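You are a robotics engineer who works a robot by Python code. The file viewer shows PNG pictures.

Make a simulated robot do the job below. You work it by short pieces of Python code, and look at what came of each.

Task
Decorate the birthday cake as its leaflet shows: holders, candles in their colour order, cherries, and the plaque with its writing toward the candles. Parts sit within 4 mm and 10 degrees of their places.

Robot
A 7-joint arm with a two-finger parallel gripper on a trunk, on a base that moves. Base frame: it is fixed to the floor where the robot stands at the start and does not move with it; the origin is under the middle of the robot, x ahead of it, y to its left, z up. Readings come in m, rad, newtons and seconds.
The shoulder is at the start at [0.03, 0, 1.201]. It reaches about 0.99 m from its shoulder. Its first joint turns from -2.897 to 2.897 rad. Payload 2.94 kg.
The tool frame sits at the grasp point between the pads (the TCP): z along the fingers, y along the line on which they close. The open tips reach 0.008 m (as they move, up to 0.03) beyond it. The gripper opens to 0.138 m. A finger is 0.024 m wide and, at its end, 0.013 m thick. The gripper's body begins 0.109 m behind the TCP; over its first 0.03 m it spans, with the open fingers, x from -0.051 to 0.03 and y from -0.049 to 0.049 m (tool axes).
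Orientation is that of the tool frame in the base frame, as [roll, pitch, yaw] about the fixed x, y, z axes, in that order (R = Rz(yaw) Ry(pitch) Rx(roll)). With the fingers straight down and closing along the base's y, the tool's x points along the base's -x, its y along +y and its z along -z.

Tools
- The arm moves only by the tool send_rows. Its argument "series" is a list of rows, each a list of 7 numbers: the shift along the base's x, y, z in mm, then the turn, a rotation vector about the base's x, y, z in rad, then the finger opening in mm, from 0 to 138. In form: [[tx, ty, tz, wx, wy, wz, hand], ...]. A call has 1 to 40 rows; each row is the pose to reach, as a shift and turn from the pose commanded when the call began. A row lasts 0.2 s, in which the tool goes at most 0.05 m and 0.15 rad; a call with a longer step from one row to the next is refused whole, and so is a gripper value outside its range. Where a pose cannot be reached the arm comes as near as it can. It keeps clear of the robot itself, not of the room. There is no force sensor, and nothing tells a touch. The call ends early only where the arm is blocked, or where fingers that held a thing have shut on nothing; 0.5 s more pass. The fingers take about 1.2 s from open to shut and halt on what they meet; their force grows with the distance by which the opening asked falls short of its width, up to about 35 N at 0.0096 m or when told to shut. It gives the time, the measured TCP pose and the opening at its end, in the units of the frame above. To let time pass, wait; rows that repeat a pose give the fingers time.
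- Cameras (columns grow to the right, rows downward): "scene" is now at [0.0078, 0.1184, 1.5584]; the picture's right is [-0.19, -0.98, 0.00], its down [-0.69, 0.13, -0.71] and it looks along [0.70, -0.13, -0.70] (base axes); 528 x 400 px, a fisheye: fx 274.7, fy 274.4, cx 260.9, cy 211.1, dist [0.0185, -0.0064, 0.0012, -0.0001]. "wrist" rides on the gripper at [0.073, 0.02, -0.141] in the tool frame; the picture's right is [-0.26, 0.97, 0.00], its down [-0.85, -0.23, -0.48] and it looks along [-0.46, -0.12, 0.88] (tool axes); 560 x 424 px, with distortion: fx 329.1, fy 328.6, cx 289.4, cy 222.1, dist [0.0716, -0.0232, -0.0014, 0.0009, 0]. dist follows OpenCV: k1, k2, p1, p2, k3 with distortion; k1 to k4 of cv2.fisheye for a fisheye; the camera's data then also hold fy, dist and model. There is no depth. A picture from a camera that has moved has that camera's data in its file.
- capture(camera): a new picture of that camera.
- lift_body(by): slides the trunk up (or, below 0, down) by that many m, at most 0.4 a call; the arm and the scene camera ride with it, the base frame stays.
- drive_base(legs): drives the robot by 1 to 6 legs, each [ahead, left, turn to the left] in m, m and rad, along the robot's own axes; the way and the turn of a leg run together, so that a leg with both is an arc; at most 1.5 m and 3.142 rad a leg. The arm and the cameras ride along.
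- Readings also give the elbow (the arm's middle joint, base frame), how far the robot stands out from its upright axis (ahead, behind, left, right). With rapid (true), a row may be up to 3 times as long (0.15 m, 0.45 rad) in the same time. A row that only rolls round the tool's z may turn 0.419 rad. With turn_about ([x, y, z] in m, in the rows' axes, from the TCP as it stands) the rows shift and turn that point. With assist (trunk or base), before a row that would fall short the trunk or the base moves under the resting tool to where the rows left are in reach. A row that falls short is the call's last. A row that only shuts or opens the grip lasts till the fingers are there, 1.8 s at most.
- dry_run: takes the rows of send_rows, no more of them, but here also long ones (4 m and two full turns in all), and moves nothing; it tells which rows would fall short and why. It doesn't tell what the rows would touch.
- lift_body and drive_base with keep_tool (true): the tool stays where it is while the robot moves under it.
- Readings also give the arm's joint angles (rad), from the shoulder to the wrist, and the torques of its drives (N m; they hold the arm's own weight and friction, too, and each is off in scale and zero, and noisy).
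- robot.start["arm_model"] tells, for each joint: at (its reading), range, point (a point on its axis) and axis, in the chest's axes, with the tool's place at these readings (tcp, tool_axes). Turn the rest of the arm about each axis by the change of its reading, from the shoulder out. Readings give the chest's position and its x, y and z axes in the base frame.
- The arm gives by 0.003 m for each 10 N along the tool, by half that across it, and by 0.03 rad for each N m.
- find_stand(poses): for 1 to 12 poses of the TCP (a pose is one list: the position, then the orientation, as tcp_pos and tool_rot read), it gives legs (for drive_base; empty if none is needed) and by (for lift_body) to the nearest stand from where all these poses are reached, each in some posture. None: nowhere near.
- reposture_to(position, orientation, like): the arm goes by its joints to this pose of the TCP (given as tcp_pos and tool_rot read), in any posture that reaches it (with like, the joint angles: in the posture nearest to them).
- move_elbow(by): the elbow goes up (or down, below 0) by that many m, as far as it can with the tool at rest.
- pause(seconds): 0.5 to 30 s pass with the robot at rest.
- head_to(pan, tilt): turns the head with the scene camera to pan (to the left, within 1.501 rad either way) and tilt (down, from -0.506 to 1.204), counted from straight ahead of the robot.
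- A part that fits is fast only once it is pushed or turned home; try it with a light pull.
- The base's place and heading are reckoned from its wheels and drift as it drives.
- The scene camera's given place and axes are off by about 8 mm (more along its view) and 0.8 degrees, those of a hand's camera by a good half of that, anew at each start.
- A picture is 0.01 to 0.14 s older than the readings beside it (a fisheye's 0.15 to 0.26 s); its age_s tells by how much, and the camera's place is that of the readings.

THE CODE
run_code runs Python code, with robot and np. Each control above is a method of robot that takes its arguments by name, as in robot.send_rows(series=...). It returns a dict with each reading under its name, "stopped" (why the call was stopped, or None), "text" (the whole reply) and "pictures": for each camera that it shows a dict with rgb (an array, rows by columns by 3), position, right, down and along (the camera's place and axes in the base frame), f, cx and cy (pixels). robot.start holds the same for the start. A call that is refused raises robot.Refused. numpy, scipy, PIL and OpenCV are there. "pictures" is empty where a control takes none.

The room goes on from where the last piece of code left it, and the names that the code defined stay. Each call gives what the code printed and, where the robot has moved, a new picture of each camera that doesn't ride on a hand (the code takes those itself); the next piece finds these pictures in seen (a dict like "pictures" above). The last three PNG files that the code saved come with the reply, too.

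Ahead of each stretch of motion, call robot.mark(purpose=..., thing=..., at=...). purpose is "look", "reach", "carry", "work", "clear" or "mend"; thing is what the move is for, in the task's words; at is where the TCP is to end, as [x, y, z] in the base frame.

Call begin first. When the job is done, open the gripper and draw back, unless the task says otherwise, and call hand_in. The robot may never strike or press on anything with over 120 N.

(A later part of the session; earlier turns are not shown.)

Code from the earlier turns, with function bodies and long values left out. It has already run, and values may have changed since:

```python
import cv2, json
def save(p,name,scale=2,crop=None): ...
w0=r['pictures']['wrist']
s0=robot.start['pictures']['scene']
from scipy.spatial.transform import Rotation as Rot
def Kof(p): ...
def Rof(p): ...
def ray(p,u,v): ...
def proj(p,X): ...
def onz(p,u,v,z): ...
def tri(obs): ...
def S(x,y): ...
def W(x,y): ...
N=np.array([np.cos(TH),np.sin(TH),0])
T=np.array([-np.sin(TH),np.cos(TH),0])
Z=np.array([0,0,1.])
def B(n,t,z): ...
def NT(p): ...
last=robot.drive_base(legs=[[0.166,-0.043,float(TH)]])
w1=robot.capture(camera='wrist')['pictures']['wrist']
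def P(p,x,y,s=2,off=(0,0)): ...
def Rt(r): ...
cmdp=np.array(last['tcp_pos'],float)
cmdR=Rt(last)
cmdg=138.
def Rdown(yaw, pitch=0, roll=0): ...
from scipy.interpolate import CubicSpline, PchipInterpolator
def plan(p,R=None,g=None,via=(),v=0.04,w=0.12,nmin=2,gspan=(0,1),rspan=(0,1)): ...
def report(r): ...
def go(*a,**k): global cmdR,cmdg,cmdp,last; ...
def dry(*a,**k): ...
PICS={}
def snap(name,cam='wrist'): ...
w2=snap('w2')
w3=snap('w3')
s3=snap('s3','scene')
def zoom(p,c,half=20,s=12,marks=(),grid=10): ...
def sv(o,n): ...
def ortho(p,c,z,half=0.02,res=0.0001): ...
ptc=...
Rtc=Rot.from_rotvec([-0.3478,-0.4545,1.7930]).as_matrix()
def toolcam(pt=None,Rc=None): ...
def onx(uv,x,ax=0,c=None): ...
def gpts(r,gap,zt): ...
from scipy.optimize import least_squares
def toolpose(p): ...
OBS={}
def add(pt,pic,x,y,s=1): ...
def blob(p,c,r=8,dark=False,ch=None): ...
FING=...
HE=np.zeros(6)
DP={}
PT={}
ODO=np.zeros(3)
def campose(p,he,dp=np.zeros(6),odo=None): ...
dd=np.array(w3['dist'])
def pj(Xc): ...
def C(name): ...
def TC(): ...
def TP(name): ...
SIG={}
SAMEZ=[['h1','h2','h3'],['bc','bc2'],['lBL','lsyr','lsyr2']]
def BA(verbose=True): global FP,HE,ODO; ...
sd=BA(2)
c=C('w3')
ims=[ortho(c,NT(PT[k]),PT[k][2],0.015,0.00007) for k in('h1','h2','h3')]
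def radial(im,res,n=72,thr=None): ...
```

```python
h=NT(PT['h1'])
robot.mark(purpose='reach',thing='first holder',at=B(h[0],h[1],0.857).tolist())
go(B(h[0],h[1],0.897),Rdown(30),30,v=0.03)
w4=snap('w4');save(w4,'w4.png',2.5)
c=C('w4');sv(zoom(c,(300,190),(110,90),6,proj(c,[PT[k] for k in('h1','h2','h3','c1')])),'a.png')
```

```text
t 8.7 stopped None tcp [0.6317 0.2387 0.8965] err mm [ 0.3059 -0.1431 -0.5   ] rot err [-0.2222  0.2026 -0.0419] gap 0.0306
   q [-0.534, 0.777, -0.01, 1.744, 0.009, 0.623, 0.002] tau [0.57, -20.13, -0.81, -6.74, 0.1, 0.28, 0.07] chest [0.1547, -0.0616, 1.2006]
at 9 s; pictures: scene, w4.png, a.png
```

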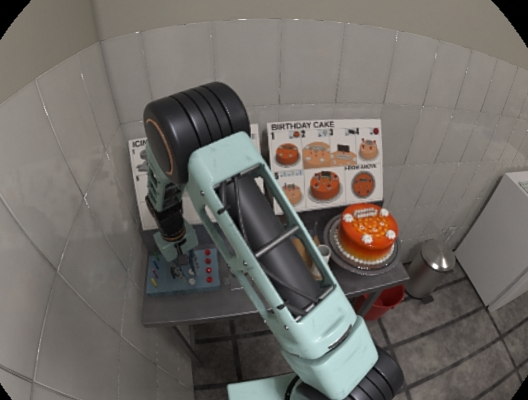

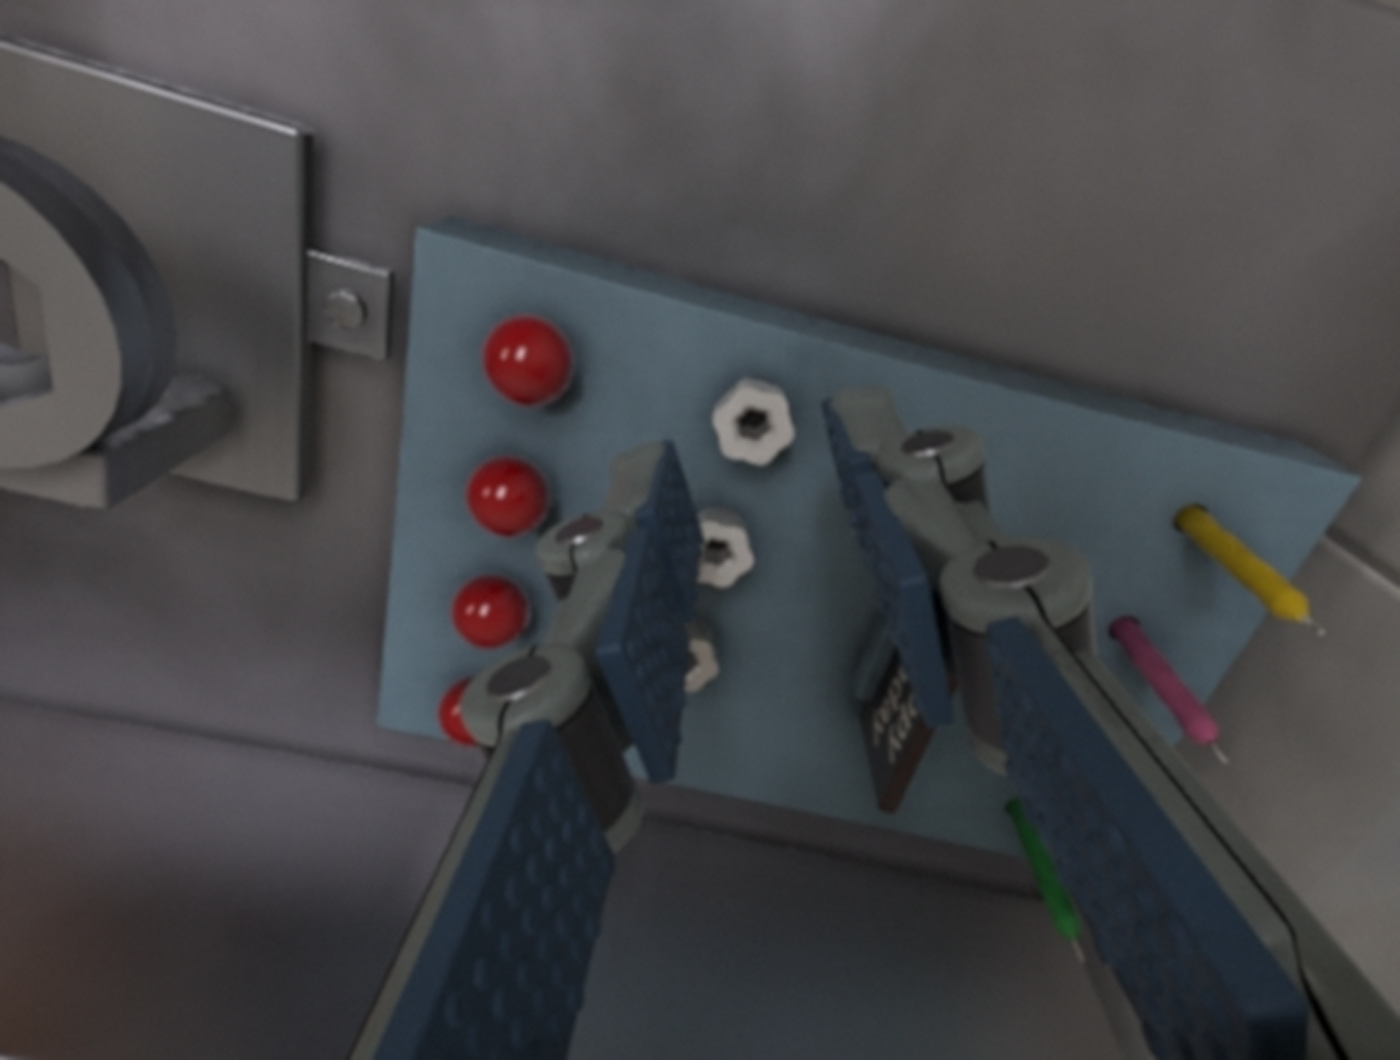

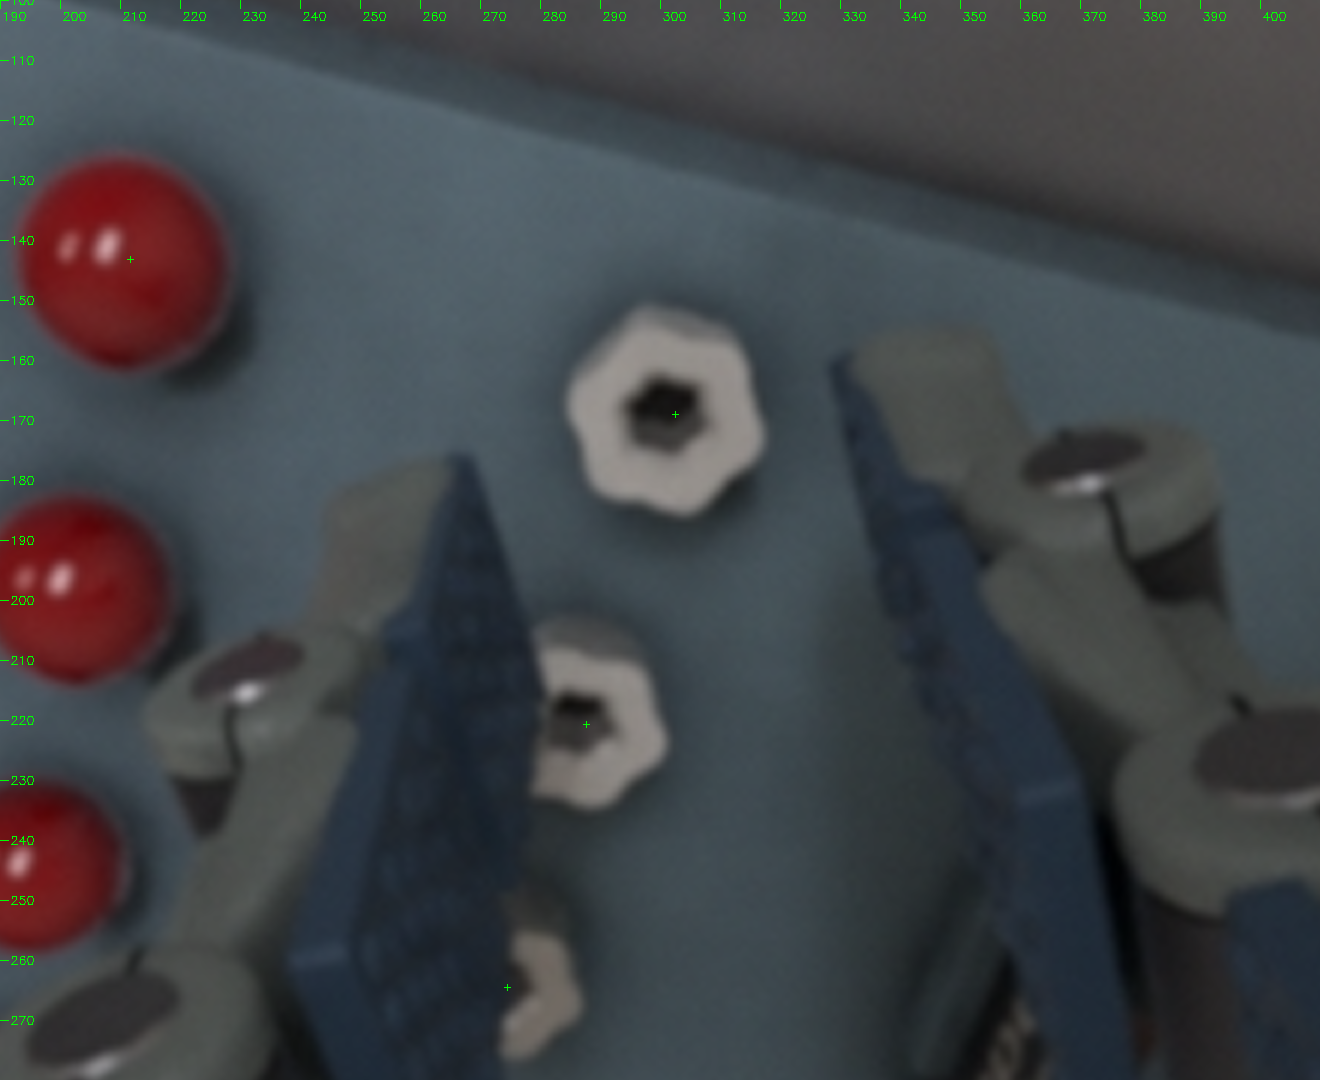

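```python
red=lambda im: im[...,0]-im[...,1]
def circ(p,c,r,ch=red,mask=None,n=48):
    # edge fit of a sphere's silhouette; returns centre pixel and angular radius
    g=cv2.GaussianBlur(ch(p['rgb'].astype(np.float32)),(0,0),0.7);c=np.array(c,float)
    for it in range(2):
        a=np.arange(n)*2*np.pi/n;rr=np.arange(r*0.7,r*1.3,0.1)
        G=cv2.remap(g,(c[0]+np.outer(np.cos(a),rr)).astype(np.float32),(c[1]+np.outer(np.sin(a),rr)).astype(np.float32),cv2.INTER_CUBIC)
        E=[]
        for ai,x in zip(a,G):
            if mask is not None and not mask(np.degrees(ai)): continue
            th=(x[:8].mean()+x[-8:].mean())/2
            if x[:8].mean()-x[-8:].mean()<25: continue
            E.append(c+rr[np.where(x>th)[0].max()]*np.array([np.cos(ai),np.sin(ai)]))
        D=np.array([ray(p,*e)[1] for e in E])
        s=least_squares(lambda x:(np.arccos(np.clip(D@ray(p,*x[:2])[1],-1,1))-x[2])*329,[*c,r/329],loss='cauchy',f_scale=0.4,diff_step=1e-5);c=s.x[:2]
    return c,s.x[2]
for k,q,c0,r in [('c1','w4',(210,143.5),17.5),('c2','w4',(202.5,198),16),('c3','w4',(196,244),15),('c1','w3',(245,143),11),('c1','w1',(504,57),9),('c2','w1',(503,87),8.7),('c3','w1',(501,114),8.2),('c1','w0',(370.7,221.2),6),('c2','w0',(368.3,240),5.8),('c3','w0',(365.7,257.5),5.6),('c4','w0',(363.7,273.7),5.4)]:
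    c,a=circ(PICS[q],c0,r);add(k,q,*c);print(k,q,c,a*np.linalg.norm(PT['c1']-C(q)['position'])*2000)
c,a=circ(w3,(277.5,238.7),9,mask=lambda a:a<100 or a>265);add('c4','w3',*c);print(c)
for k,q,c0,r in [('h1','w4',(300.7,168.6),10),('h2','w4',(286.3,220.2),8),('h1','w3',(303.3,128),6),('h2','w3',(312,166),6),('h3','w3',(320,199),6)]:
    c=blob(PICS[q],c0,r,True);print(k,q,c);add(k,q,*c)
add('h2','w4',286.3,220.5);add('h1','w4',300.8,169.0)
add('tc','w4',417,228,2.5);add('screw','w4',343,308,2.5);add('tc2','w4',1360,476,2.5);add('tc2','w3',1204,120,2.5);add('tc3','w4',378,723,2.5);add('tc3','w0',692,560,2);add('tc4','w3',1199,518,2.5)
PT['tc4']=onz(C('w3'),*OBS['tc4']['w3'],0.8235)
SAMEZ+= [['tc','tc2','tc3','tc4'],['c1','c2','c3','c4']]
add('wy','w4',1323,633,2.5);add('wy','w3',1165,241,2.5);add('wp','w4',1226,762,2.5);add('wp','w3',1168,362,2.5);add('wg','w4',1083,961,2.5);add('wg','w3',1166,552,2.5)
sd=BA()
for k in ['h1','h2','h3','c1','c2','c3','c4','tc','tc2','tc3','tc4','wy','wp','wg','sL']: print(k,NT(PT[k]),np.round(sd[k],1))
print(NT(TP('w4')[0]))
```

```text
c1 w4 [210.4329 143.9496] 19.393923969184176
c2 w4 [202.3005 198.3239] 18.008984861930408
c3 w4 [195.3605 244.4195] 16.568980343289684
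c1 w3 [245.2977 143.5397] 19.289935684325396
c1 w1 [504.1516  57.2932] 19.418619612849422
c2 w1 [502.6411  87.0388] 19.315078749434807
c3 w1 [501.0829 114.2297] 18.906419047818346
c1 w0 [370.8388 221.3009] 19.102523099005396
c2 w0 [368.2607 239.9546] 18.40746894413064
c3 w0 [365.7016 257.4482] 17.783189764136363
c4 w0 [363.4961 273.7116] 17.046255749650353
[277.8625 238.7339]
h1 w4 [300.7585 168.8726]
h2 w4 [281.0072 219.6853]
h1 w3 [302.5301 128.2999]
h2 w3 [311.7423 165.6789]
h3 w3 [320.2253 199.145 ]
HE [-6.7507 -8.9283 10.9021  5.8509  5.0069  5.4437] sd [0.4423 0.3967 1.0208 1.9002 2.2777 1.6942] fp [  0.4607  11.4767   7.5018 -25.9302  29.9497]
w0 dp [-0.   0.   0.3] [ 0.2 -0.5 -0. ] rms 0.37 [('tc', array([ 1.1, -0.3]))]
w1 dp [-0.1  0.1 -0.4] [ 0.5  0.5 -0.5] rms 0.40 [('tc', array([0.2, 1.9]))]
w2 dp [ 0.1 -0.1  0.1] [-0.3 -0.2  0.2] rms 0.23 []
w3 dp [ 0.  -0.3  0.2] [-0.8  0.2  0.6] rms 0.29 []
w4 dp [-0.   0.2 -0.2] [ 0.3 -0.  -0.3] rms 0.22 []
h1 [0.6316 0.2379 0.8391] [0.8 0.5 1.7]
h2 [0.6674 0.2381 0.8392] [0.9 0.5 1.7]
h3 [0.7037 0.2378 0.8392] [1.1 0.7 1.7]
c1 [0.6319 0.1831 0.8342] [0.7 0.6 1.5]
c2 [0.6679 0.183  0.8342] [0.8 0.6 1.5]
c3 [0.7038 0.1828 0.8342] [1.  0.7 1.5]
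c4 [0.7396 0.1826 0.8342] [1.2 0.9 1.5]
tc [0.6114 0.1535 0.824 ] [0.7 0.6 1.5]
tc2 [0.6124 0.3936 0.824 ] [0.8 0.9 1.5]
tc3 [0.7605 0.153  0.8241] [1.3 1.  1.5]
tc4 [0.7628 0.3929 0.824 ] [1.4 0.9 1.5]
wy [0.6325 0.3574 0.881 ] [0.9 0.9 1.6]
wp [0.6697 0.3587 0.8791] [1.1 0.9 1.7]
wg [0.7372 0.3552 0.8824] [1.7 0.8 1.8]
sL [ 0.6452 -0.2959  0.9659] [1.2 2.6 3.2]
[0.6318 0.2389 0.8966]
at 9 s; pictures: none, as the robot has not moved
```

```python
def grip(g):
    global last,cmdg
    last=robot.send_rows(series=[[0,0,0,0,0,0,float(g)]]);cmdg=g;report(last)
h=NT(PT['h1'])
go(B(h[0],h[1],0.8578),v=0.02)
w5=snap('w5')
grip(11)
w6=snap('w6')
sv(np.hstack([zoom(C(q),(305,205),(55,50),6,proj(C(q),[PT[k] for k in('h1','h2','c1')])) for q in('w5','w6')]),'a.png')
```

```text
t 9.7 stopped None tcp [0.6313 0.2383 0.8564] err mm [-0.3499  0.4273 -1.4   ] rot err [-0.1649  0.1034 -0.0993] gap 0.0306
   q [-0.531, 0.862, -0.009, 1.731, 0.009, 0.55, 0.002] tau [0.46, -20.52, -0.77, -6.32, -0.01, 0.15, 0.04] chest [0.1545, -0.0616, 1.2006]
t 10.5 stopped None tcp [0.6314 0.2384 0.8564] err mm [-0.2536  0.4542 -1.4   ] rot err [-0.1649  0.1034 -0.0993] gap 0.0178
   q [-0.531, 0.862, -0.009, 1.731, 0.009, 0.55, 0.002] tau [0.57, -19.91, -0.71, -6.6, -0.02, 0.27, 0.04] chest [0.1546, -0.0616, 1.2006]
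at 11 s; pictures: scene, a.png
```

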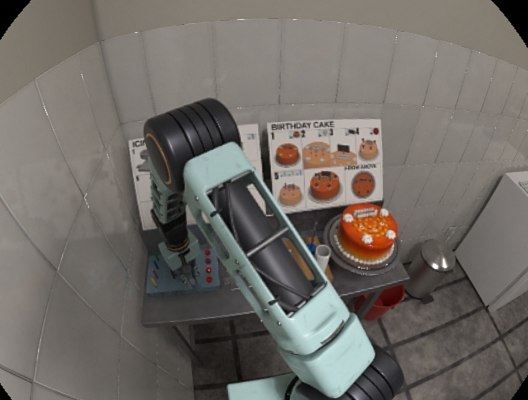

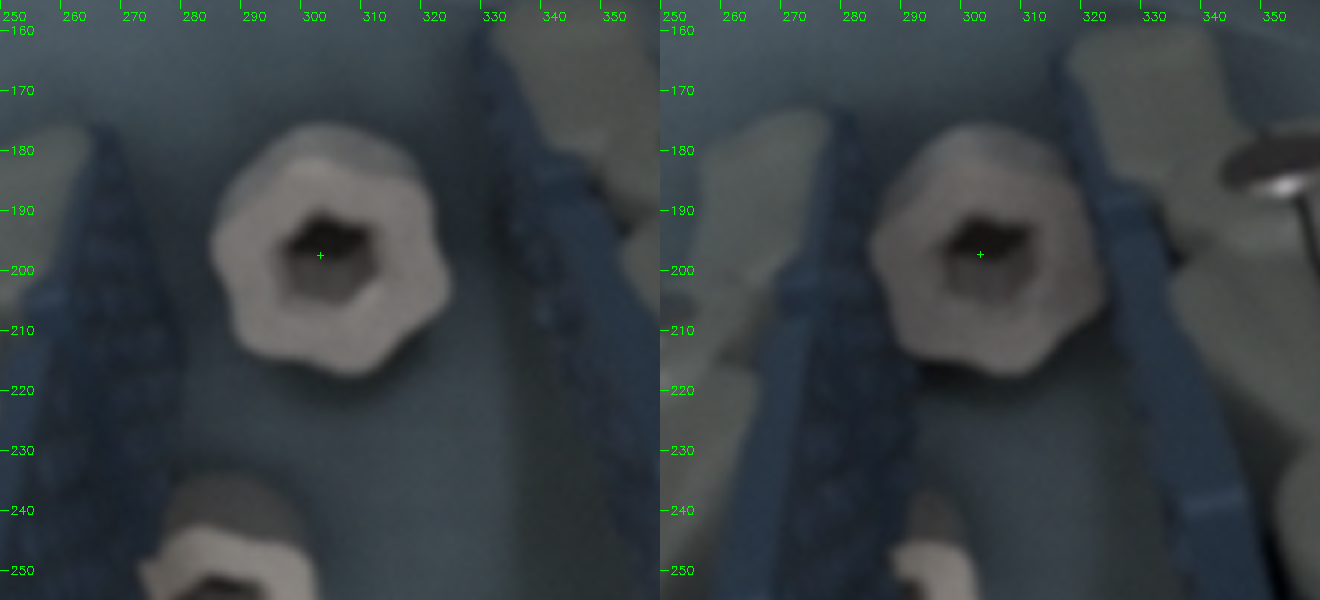

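```python
def plan(p,R=None,g=None,via=(),v=0.046,w=0.13,v0=0.018,v1=0.012,a=0.5,gspan=(0,1),rspan=(0,1)):
    R=cmdR if R is None else R; g=cmdg if g is None else g
    pts=np.array([cmdp]+[np.array(x) for x in via]+[np.array(p)])
    d=np.r_[0,np.cumsum(np.maximum(np.linalg.norm(np.diff(pts,axis=0),axis=1),1e-7))]
    f=PchipInterpolator(d/d[-1],NT(pts),axis=0)
    pp=f(np.linspace(0,1,1000))@np.array([N,T,Z]);L=np.r_[0,np.cumsum(np.maximum(np.linalg.norm(np.diff(pp,axis=0),axis=1),1e-12))]
    rv=Rot.from_matrix(R@cmdR.T).as_rotvec()
    fr=lambda s,sp: np.clip((s-sp[0])/(sp[1]-sp[0]),0,1)
    step=np.minimum(v,np.minimum(v0+a*L,v1+a*(L[-1]-L)))
    cost=np.r_[0,np.cumsum(np.maximum(np.diff(L)/step[1:],np.diff(fr(L/L[-1],rspan))*np.linalg.norm(rv)/w))]
    n=max(1,int(np.ceil(cost[-1]-1e-6)));Ls=np.interp(np.arange(1,n+1)/n*cost[-1],cost,L);s=Ls/L[-1]
    q=np.array([np.interp(Ls,L,pp[:,i]) for i in range(3)]).T;q[-1]=pts[-1]
    rows=[[*((q[i]-cmdp)*1000),*(rv*fr(s[i],rspan)),cmdg+(g-cmdg)*fr(s[i],gspan)] for i in range(n)]
    return [[float(x) for x in r] for r in rows],np.array(p,float),R,g
add('h1','w5',304.6,198.2)
for k,r in(('c1',20),('c2',18.5)):
    c,a=circ(w5,proj(C('w5'),PT[k]),r);add(k,'w5',*c);print(c,proj(C('w5'),PT[k]))
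robot.mark(purpose='carry',thing='first holder',at=B(0.645,-0.374,0.999).tolist())
args=(B(0.66,-0.31,1.10),Rdown(0));kw=dict(via=[B(h[0],h[1],0.91),B(0.635,0.14,1.03),B(0.65,-0.12,1.105)],v0=0.006,rspan=(0.12,0.95))
print(np.round(plan(*args,**kw)[0],2));dry(*args,**kw)
go(*args,**kw)
w7=snap('w7');save(w7,'w7.png',2.5)
s7=snap('s7','scene')
```

```text
[194.7568 168.429 ] [193.0724 167.3804]
[186.47   231.4072] [185.0436 230.264 ]
[[   0.      0.      7.61    0.      0.     -0.     11.  ]
 [   0.      0.     19.89    0.      0.     -0.     11.  ]
 [   0.      0.     39.73    0.      0.     -0.     11.  ]
 [  -0.75   -3.07   71.44    0.      0.     -0.     11.  ]
 [  -5.82  -23.75  109.41    0.      0.     -0.03   11.  ]
 [ -13.04  -53.42  141.19    0.      0.     -0.07   11.  ]
 [ -21.29  -87.74  167.6     0.      0.     -0.11   11.  ]
 [ -30.05 -125.58  188.52    0.      0.     -0.16   11.  ]
 [ -38.77 -165.03  206.27    0.      0.     -0.2    11.  ]
 [ -47.52 -205.61  221.22    0.      0.     -0.24   11.  ]
 [ -56.39 -247.11  233.28    0.      0.     -0.28   11.  ]
 [ -65.44 -289.4   242.04    0.      0.     -0.32   11.  ]
 [ -74.71 -332.27  246.73    0.      0.     -0.36   11.  ]
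 [ -84.22 -375.36  247.19    0.      0.     -0.4    11.  ]
 [ -93.79 -418.44  246.94    0.      0.     -0.44   11.  ]
 [-103.41 -461.5   246.09    0.      0.     -0.48   11.  ]
 [-111.65 -498.27  244.61    0.      0.     -0.52   11.  ]
 [-116.81 -521.19  243.25    0.      0.     -0.52   11.  ]
 [-120.   -535.36  242.2     0.      0.     -0.52   11.  ]]
every row is in reach
t 14.8 stopped None tcp [ 0.6586 -0.3101  1.0977] err mm [-1.4417 -0.1248 -2.3   ] rot err [-0.0337 -0.1719  0.1534] gap 0.0178
   q [0.353, 0.567, -0.318, 1.464, 0.188, 1.136, -0.696] tau [0.29, -19.08, -2.07, -9.33, -0.16, 0.18, 0.08] chest [0.1545, -0.0615, 1.2001]
at 15 s; pictures: scene, w7.png
```

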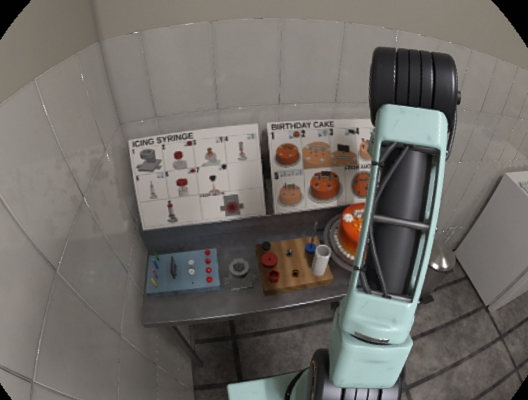

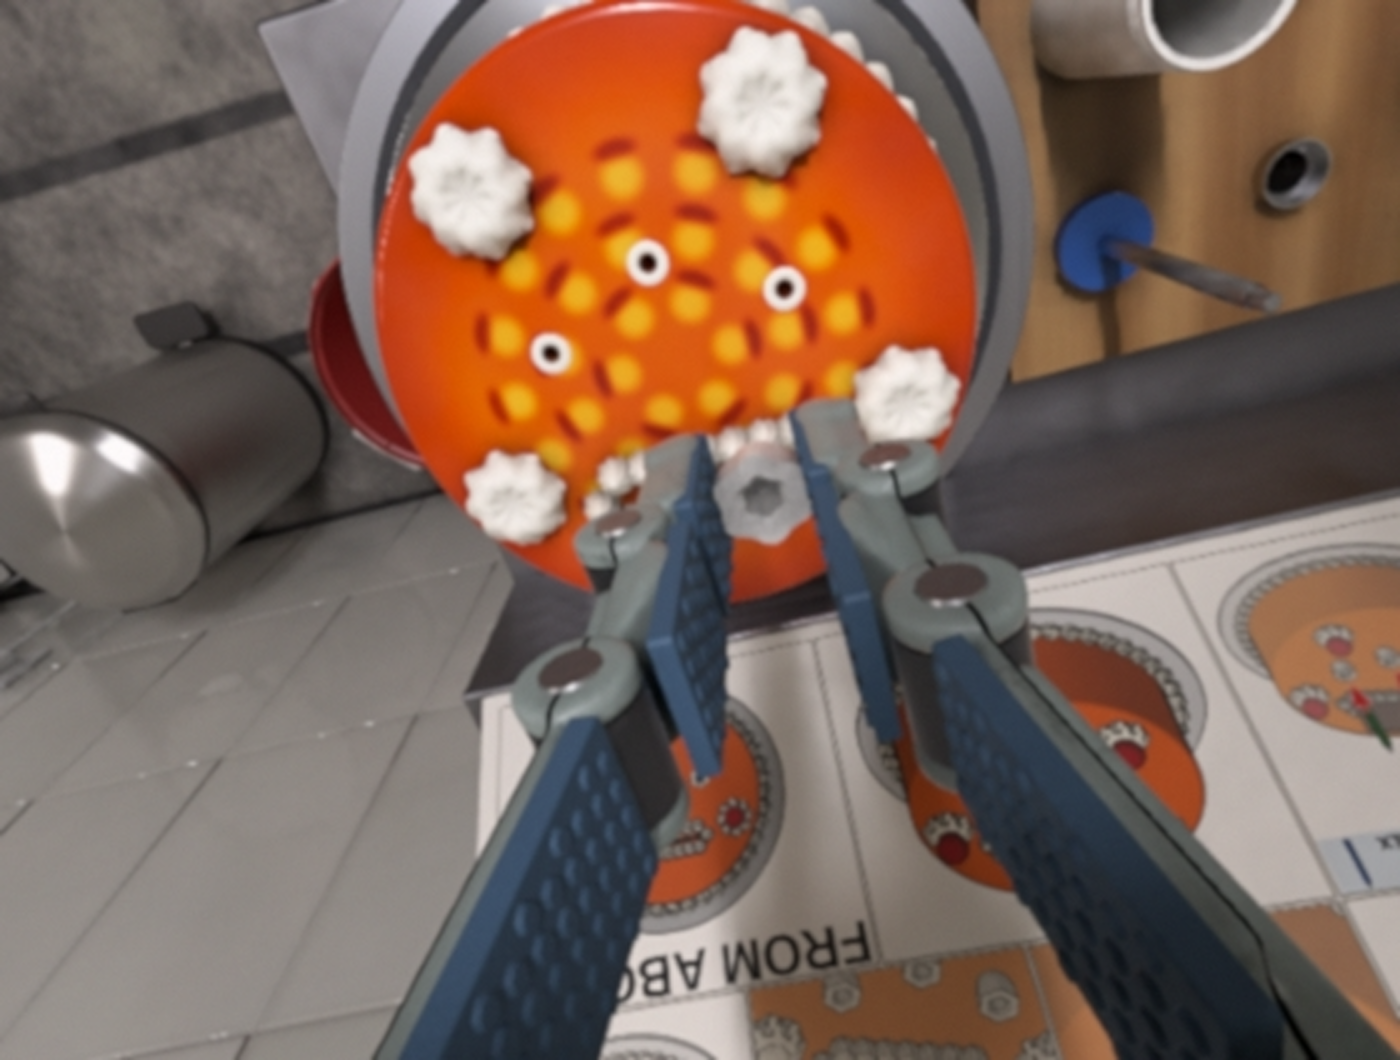

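```python
def ringc(p,c,r=11):
    g=p['rgb'][...,2].astype(float);c=np.array(c,float);yy,xx=np.mgrid[:g.shape[0],:g.shape[1]]
    for _ in range(4):
        d2=(xx-c[0])**2+(yy-c[1])**2;m=d2<r*r
        lo,hi=np.percentile(g[m],15),np.percentile(g[m],92)
        w=np.clip(((g-lo)/(hi-lo)-0.35)/0.35,0,1)*m; w[d2<(r*0.48)**2]=1
        c=np.array([(w*xx).sum(),(w*yy).sum()])/w.sum()
    return c
for k,q,c0,r in [('sL','w7',(313.5,115),12),('sM','w7',(258.5,104.5),12),('sR','w7',(220,141),12),('sL','w1',(127.8,198),9),('sM','w1',(88.7,191.5),9),('sR','w1',(67.3,212.7),9),('sL','w0',(23.3,275.2),7)]:
    c=ringc(PICS[q],c0,r);print(k,q,c,c0);add(k,q,*c);SIG[k,q]=0.3
SAMEZ.append(['sL','sM','sR'])
add('rod','w7',1273,302,2.5);add('noz','w7',1296,177,2.5);add('l1','w7',1172,566,2.5);add('l2','w7',815,641,2.5)
add('lBR','w7',483,695,2.5);add('lBR','w2',421,368,3);SAMEZ[2].append('lBR')
add('tabc','w7',259,24,2.5);add('tabc','w1',25,204,2)
for k,d in dict(rFL={'w7':(762,100,2.5),'w1':(103.3,157.6,1)},rFR={'w7':(462,186,2.5),'w1':(30.7,175.7,1)},rBR={'w7':(513,501,2.5),'w1':(60.5,250.5,1)},rBL={'w7':(909,401,2.5)}).items():
    for q,v in d.items(): add(k,q,*v);SIG[k,q]=1.2
add('rBR','w2',494,70,3);add('rBL','w2',1040,74,3);SIG['rBR','w2']=SIG['rBL','w2']=1.2
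sd=BA()
for k in ['h1','h2','h3','tc','sL','sM','sR','rFL','rFR','rBL','rBR','tabc','rod']: print(k,NT(PT[k]),np.round(sd[k],1))
t,R=TP('w5');print('holder top in tool',R.T@(PT['h1']-t)*1000,'axis',R.T@Z)
sv(np.hstack([zoom(C(q),(305,200),(35,35),9,[(304.6,198.2)]) for q in('w6','w7')]),'a.png')
sv(np.hstack([ortho(C(q),(0.66,-0.335),PT['sL'][2],0.1,0.0004) for q in('w1','w2','w7')]),'b.png')
```

```text
sL w7 [313.2599 114.9166] (313.5, 115)
sM w7 [258.5835 104.573 ] (258.5, 104.5)
sR w7 [219.9971 140.8714] (220, 141)
sL w1 [127.4094 197.8609] (127.8, 198)
sM w1 [ 88.4639 191.3423] (88.7, 191.5)
sR w1 [ 67.2338 212.4334] (67.3, 212.7)
sL w0 [ 22.7925 274.914 ] (23.3, 275.2)
HE [-6.5874 -9.1283 11.1452  5.325   3.5547  4.0113] sd [0.4223 0.3294 0.9598 1.5432 1.9855 1.3847] fp [  0.4245  11.4752   7.5544 -25.8012  29.9115]
w0 dp [-0.   0.   0.2] [ 0.1 -0.5 -0. ] rms 0.38 [('tc', array([ 1.1, -0.3]))]
w1 dp [ 0.   0.3 -0.4] [ 0.7  0.3 -0.2] rms 0.47 [('tc', array([0.2, 1.9])), ('noz', array([0.5, 1.1])), ('l2', array([-0.2, -1.4])), ('rFL', array([0.5, 1. ]))]
w2 dp [0.1 0.3 0. ] [ 0.4 -0.5  0.3] rms 0.39 []
w3 dp [ 0.  -0.1  0.2] [-0.6  0.1  0.6] rms 0.29 []
w4 dp [ 0.1  0.4 -0.1] [ 0.3 -0.2 -0.1] rms 0.22 []
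w5 dp [-0.  -0.4  0. ] [-0.2  0.1 -0.1] rms 0.13 []
w7 dp [-0.3 -0.6  0. ] [-0.9  0.7 -0.1] rms 0.50 [('noz', array([-0.5, -1.1])), ('rBR', array([-1. , -0.9]))]
h1 [0.6317 0.2382 0.8394] [0.7 0.4 1.6]
h2 [0.6676 0.2384 0.8395] [0.8 0.4 1.6]
h3 [0.7038 0.2382 0.8395] [1.  0.6 1.6]
tc [0.6118 0.1538 0.8241] [0.6 0.5 1.4]
sL [ 0.6455 -0.2958  0.9656] [0.7 0.5 1.4]
sM [ 0.6274 -0.3338  0.9656] [0.7 0.6 1.4]
sR [ 0.6454 -0.3718  0.9655] [0.7 0.7 1.5]
rFL [ 0.5956 -0.2909  0.9756] [0.9 0.9 2.8]
rFR [ 0.5942 -0.3764  0.9737] [1.  1.7 3.3]
rBL [ 0.6829 -0.2676  0.9869] [ 6.4  1.1 17.9]
rBR [ 0.6858 -0.4     0.9753] [1.1 1.9 3.4]
tabc [ 0.5153 -0.4886  0.7949] [1.6 2.1 4. ]
rod [ 0.6887 -0.1583  0.971 ] [0.8 0.6 1.5]
holder top in tool [-0.6261  0.0348 17.0734] axis [ 0.0033 -0.0013 -1.    ]
at 15 s; pictures: a.png, b.png
```

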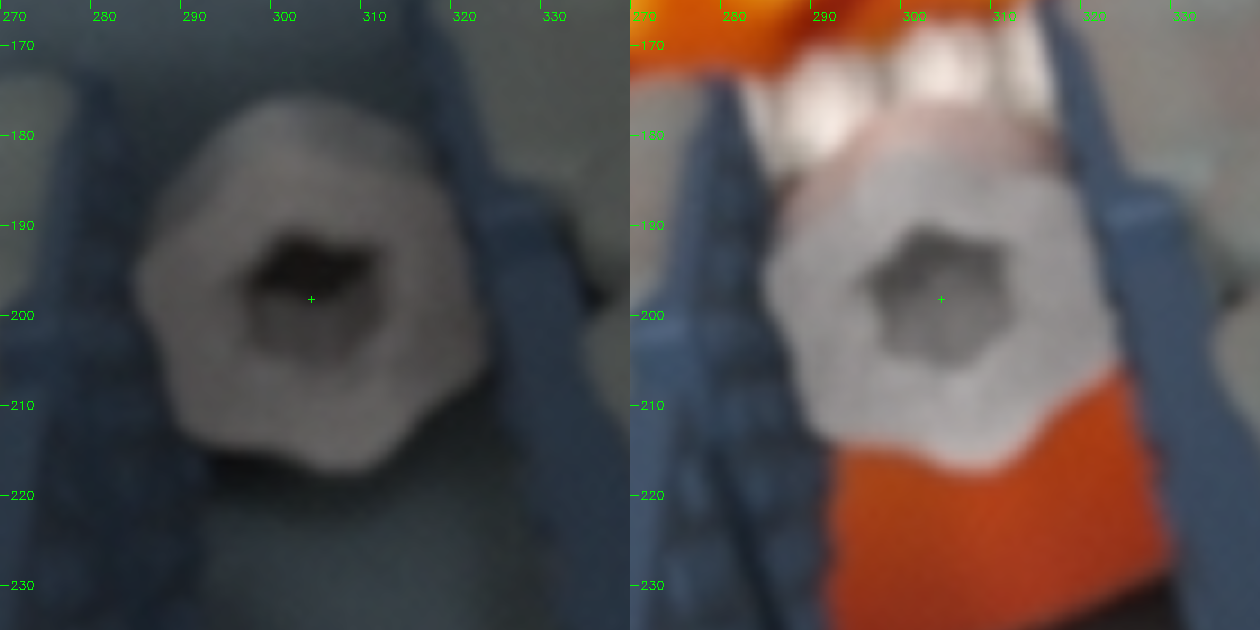

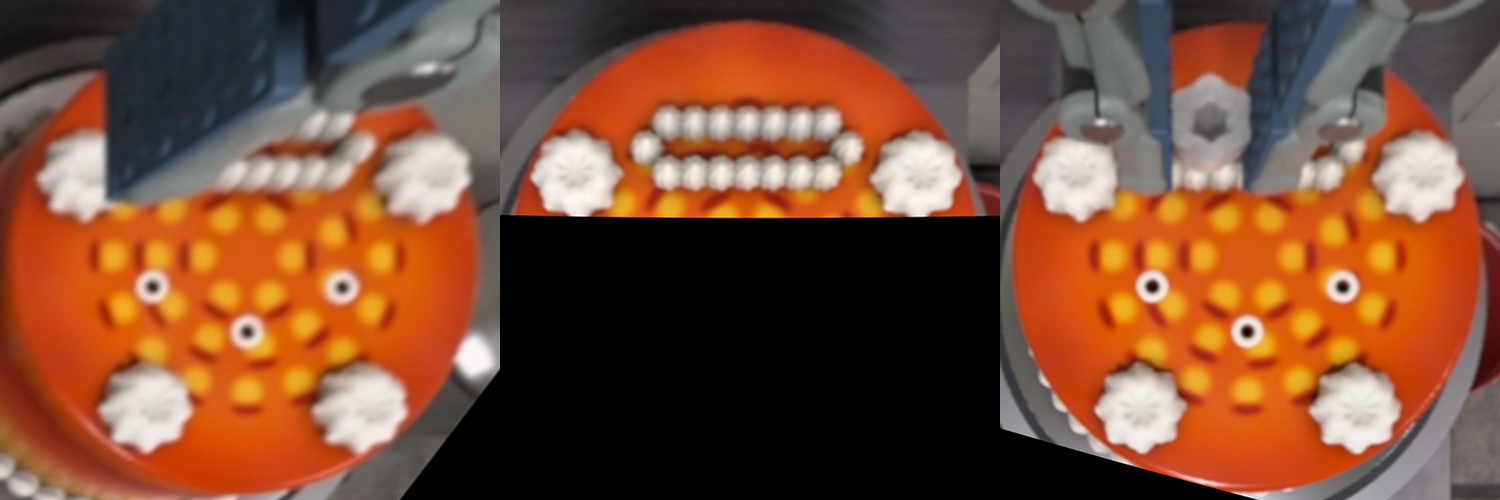

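```python
def intool(q,X):
    t,R=TP(q);return R.T@(X-t)
held=intool('w5',PT['h1']);hax=-TP('w5')[1].T@Z
def aim(X,hp,R=None): return np.array(X)-(cmdR if R is None else R)@hp
p=aim(PT['sR'],held+hax*0.035);p[2]=1.037
go(p,v=0.03,v1=0.008)
w8=snap('w8')
def rings(q,ks=('sL','sM','sR')):
    c=C(q)
    for k in ks:
        c0=proj(c,PT[k]);r=0.0088*329/((PT[k]-c['position'])@c['along']);u=ringc(PICS[q],c0,r);add(k,q,*u);SIG[k,q]=0.3;print(k,u,u-c0)
c=C('w8');sv(zoom(c,(340,160),(120,80),5,proj(c,[PT[k] for k in('sL','sM','sR','rFR','rBR','rFL')])),'a.png')
```

```text
t 16.2 stopped None tcp [ 0.6438 -0.3715  1.0357] err mm [-0.8056  0.4681 -1.3   ] rot err [-0.0338 -0.1719  0.0961] gap 0.0178
   q [0.476, 0.698, -0.302, 1.431, 0.225, 1.042, -0.819] tau [0.3, -20.57, -2.18, -8.86, -0.18, 0.15, 0.07] chest [0.1545, -0.0615, 1.2001]
at 16 s; pictures: scene, a.png
```

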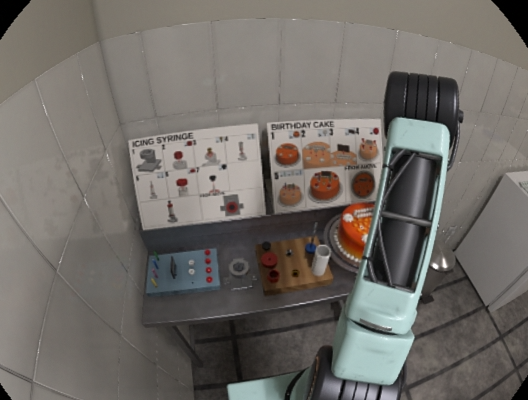

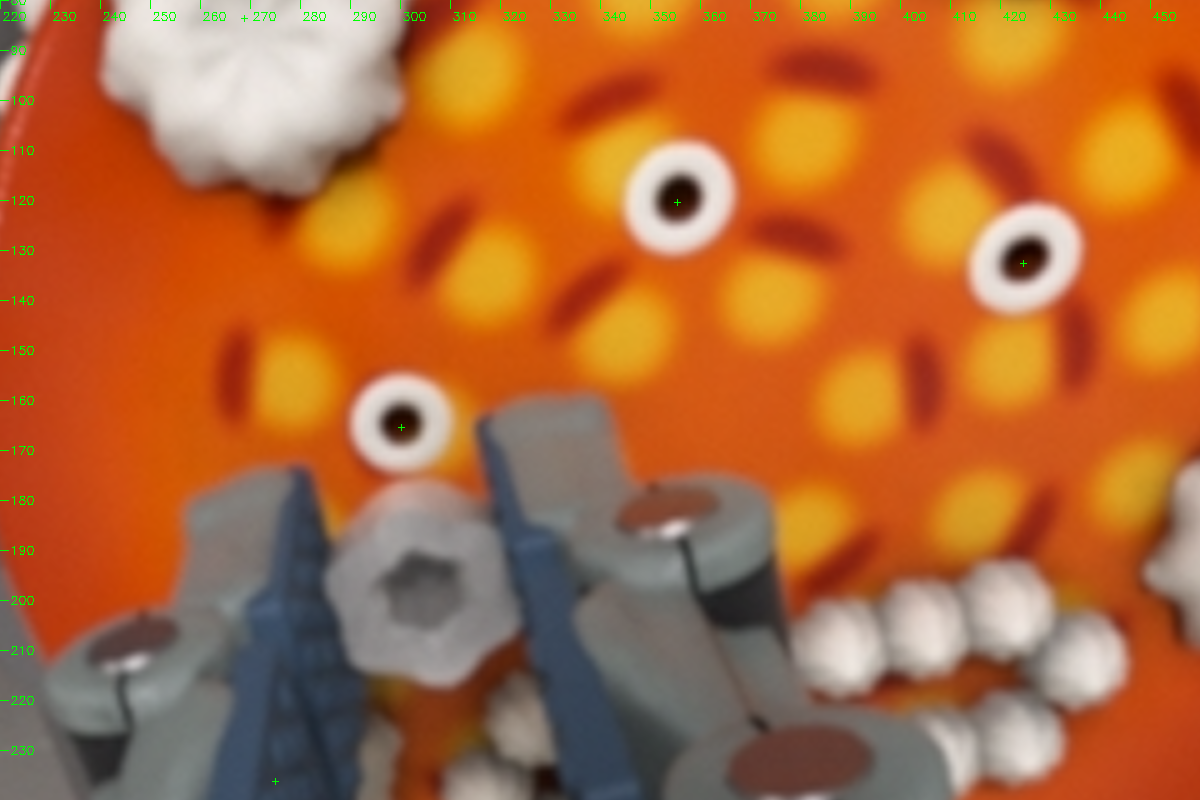

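```python
rings('w8',('sL','sM'));u=ringc(w8,(300.2,164.6),11.5);print(u);add('sR','w8',*u);SIG['sR','w8']=0.3
sd=BA(0)
for k in ['sL','sM','sR']: print(k,NT(PT[k]),np.round(sd[k],1))
held=intool('w5',PT['h1']);hax=-TP('w5')[1].T@Z
def offs(q,X,hp):
    t,R=TP(q);d=NT(X-(t+R@hp))*1000;print('target minus held point (n,t,z mm)',d,' true-cmd',NT(t-PICS[q]['cmdp'])*1000);return d
print(held*1000,intool('w8',PT['sR'])*1000)
d=offs('w8',PT['sR'],held+hax*0.035)
print('axis',NT(TP('w8')[1]@hax))
save(w8,'w8.png',2.5)
```

```text
sL [424.9545 131.5802] [ 0.3488 -0.9874]
sM [355.7138 119.4027] [ 0.3116 -0.9981]
[300.2092 164.4672]
HE [-6.6262 -9.0624 10.9465  5.396   4.1114  4.6201] sd [0.4171 0.3149 0.9319 1.474  1.8351 1.2085] fp [  0.46    11.4796   7.4932 -25.9196  29.9062]
sL [ 0.6451 -0.2956  0.9659] [0.6 0.4 1.2]
sM [ 0.627  -0.3337  0.9659] [0.6 0.4 1.3]
sR [ 0.6449 -0.3718  0.9658] [0.6 0.5 1.3]
[-0.5763  0.0512 16.919 ] [-1.1296 -0.9967 70.6792]
target minus held point (n,t,z mm) [  0.5144  -1.1027 -18.758 ]  true-cmd [-1.1251  1.195  -0.5632]
axis [ 0.0074  0.0009 -1.    ]
at 16 s; pictures: w8.png
```

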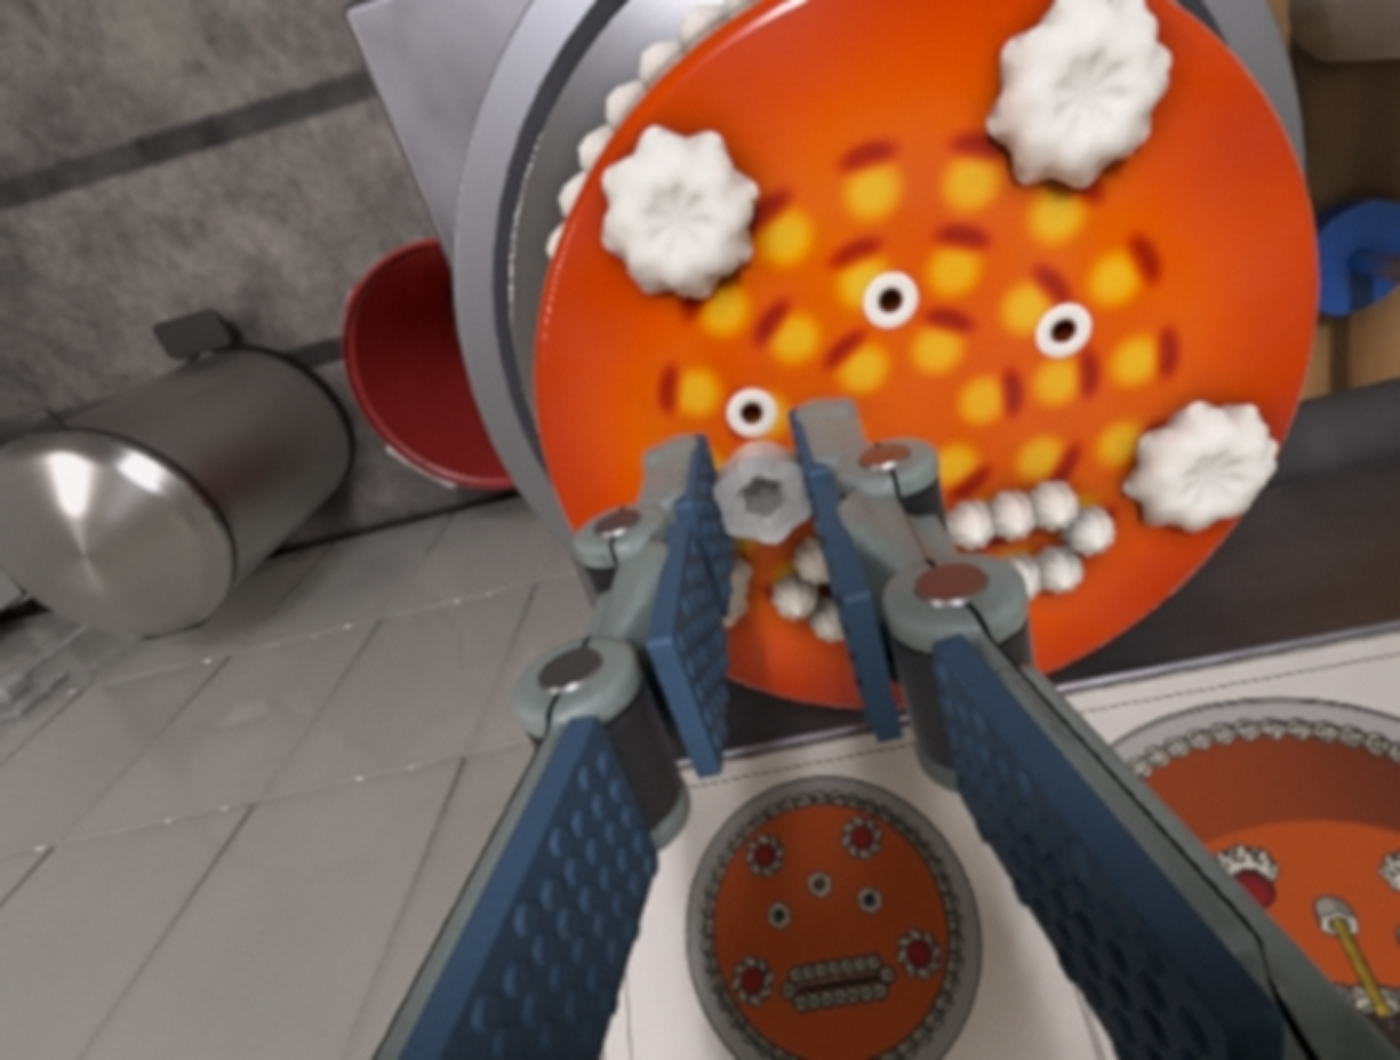

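```python
p1=cmdp+B(d[0]/1000,d[1]/1000,-0.010)
go(p1+B(0,0,-0.015),via=[p1],v=0.008,v0=0.008,v1=0.004)
w9=snap('w9');rings('w9',('sL','sM'))
def loc(q):
    # refine only this picture's pose against the known points
    ks=[k for k in OBS if q in OBS[k] and k in PT];X=np.array([PT[k] for k in ks]);uv=np.array([OBS[k][q] for k in ks]);sg=np.array([SIG.get((k,q),0.6) for k in ks])[:,None]
    def f(dp):
        o,R=campose(PICS[q],HE,dp);return np.r_[((pj((X-o)@R)-uv)/sg).ravel(),dp/([.0005]*3+[.0012]*3)]
    s=least_squares(f,np.zeros(6),x_scale=.001);DP[q]=s.x;print('loc',q,np.round(s.x*1000,2),'res',np.round(s.fun[:-6]*np.repeat(sg,2),1))
loc('w9');d=offs('w9',PT['sR'],held+hax*0.0153)
sv(np.hstack([zoom(C(q),(305,190),(35,40),9,[(304.6,198.2),proj(C(q),PT['sR'])]) for q in('w8','w9')]),'a.png')
```

```text
t 17.4 stopped None tcp [ 0.6441 -0.3718  1.0126] err mm [-1.0198  1.2393  0.6   ] rot err [-0.0337 -0.1719  0.1534] gap 0.0178
   q [0.485, 0.733, -0.291, 1.445, 0.234, 0.993, -0.827] tau [0.49, -20.37, -1.9, -8.65, 0.01, 0.18, 0.07] chest [0.1546, -0.0617, 1.2001]
sL [444.9924 141.1967] [1.9243 0.7073]
sM [366.9057 127.6164] [1.7397 0.666 ]
loc w9 [-0.59 -0.53 -0.35 -0.46  0.49  0.01] res [-0.1 -0.  -0.  -0. ]
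target minus held point (n,t,z mm) [  0.3223   0.6557 -13.9791]  true-cmd [-1.2447  0.5783 -0.0403]
at 17 s; pictures: scene, a.png
```

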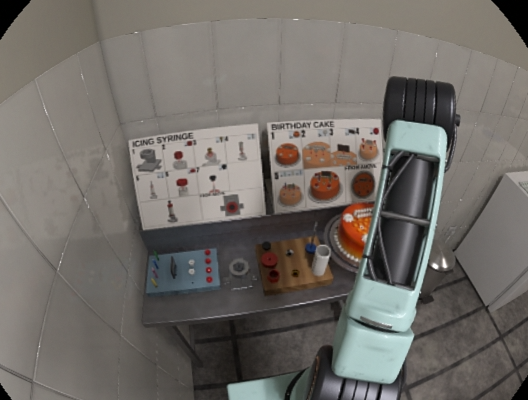

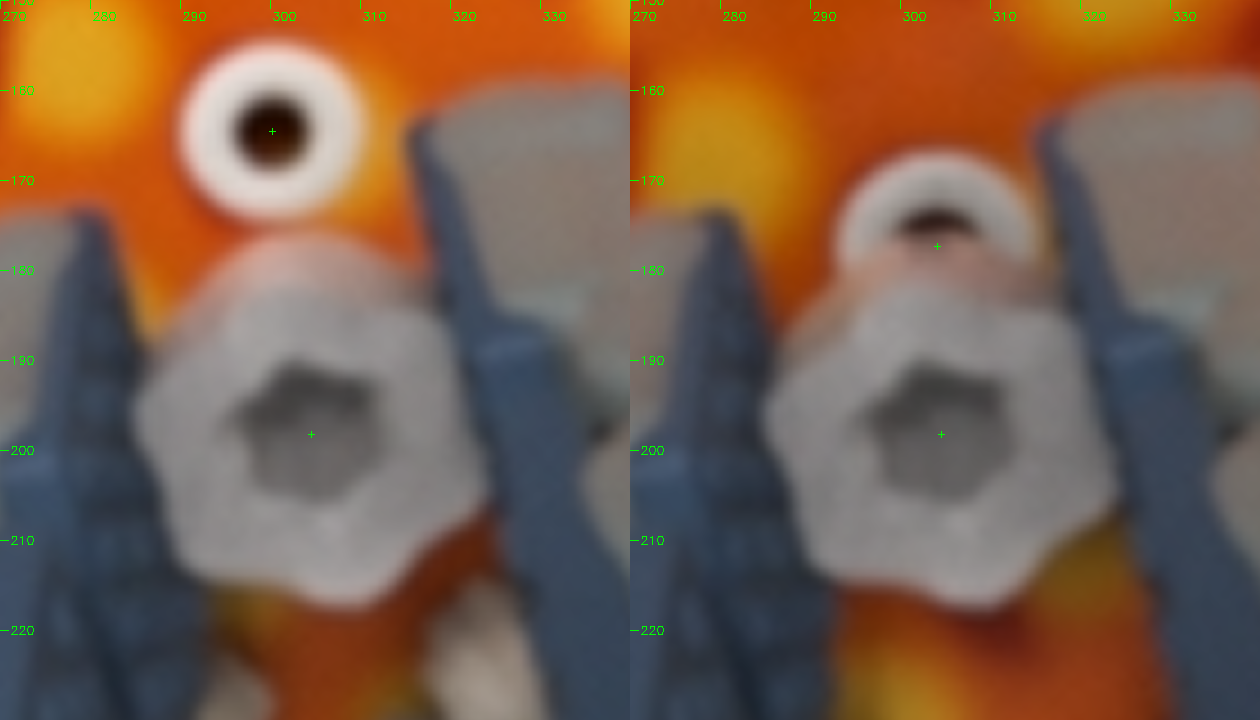

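```python
p1=cmdp+B(0.0003,0.0005,-0.003)
go(p1+B(0,0,-0.0118),via=[p1],v=0.005,v0=0.004,v1=0.003)
w10=snap('w10');rings('w10',('sL','sM'));loc('w10');d=offs('w10',PT['sR'],held+hax*0.0153)
sv(np.hstack([zoom(C(q),(305,190),(45,40),8,[(304.6,198.2),proj(C(q),PT['sR']+Z*0.0153)]) for q in('w6','w10')]),'a.png')
```

```text
t 18.4 stopped None tcp [ 0.6454 -0.3708  0.997 ] err mm [-0.0364  1.7206 -0.2   ] rot err [-0.0338 -0.1719  0.0961] gap 0.0178
   q [0.487, 0.754, -0.284, 1.452, 0.239, 0.967, -0.829] tau [0.55, -20.95, -1.99, -8.52, -0.01, 0.16, 0.06] chest [0.1546, -0.0616, 1.2001]
sL [456.3608 145.9309] [ 2.0849 -1.9719]
sM [371.0571 133.4002] [ 1.299 -0.071]
loc w10 [ 0.07 -0.7  -0.22 -0.3  -0.13 -1.56] res [-0.3  0.9  0.2 -0.9]
target minus held point (n,t,z mm) [-0.8557  0.0154  1.1403]  true-cmd [-0.4127  0.7062 -0.3607]
at 18 s; pictures: scene, a.png
```

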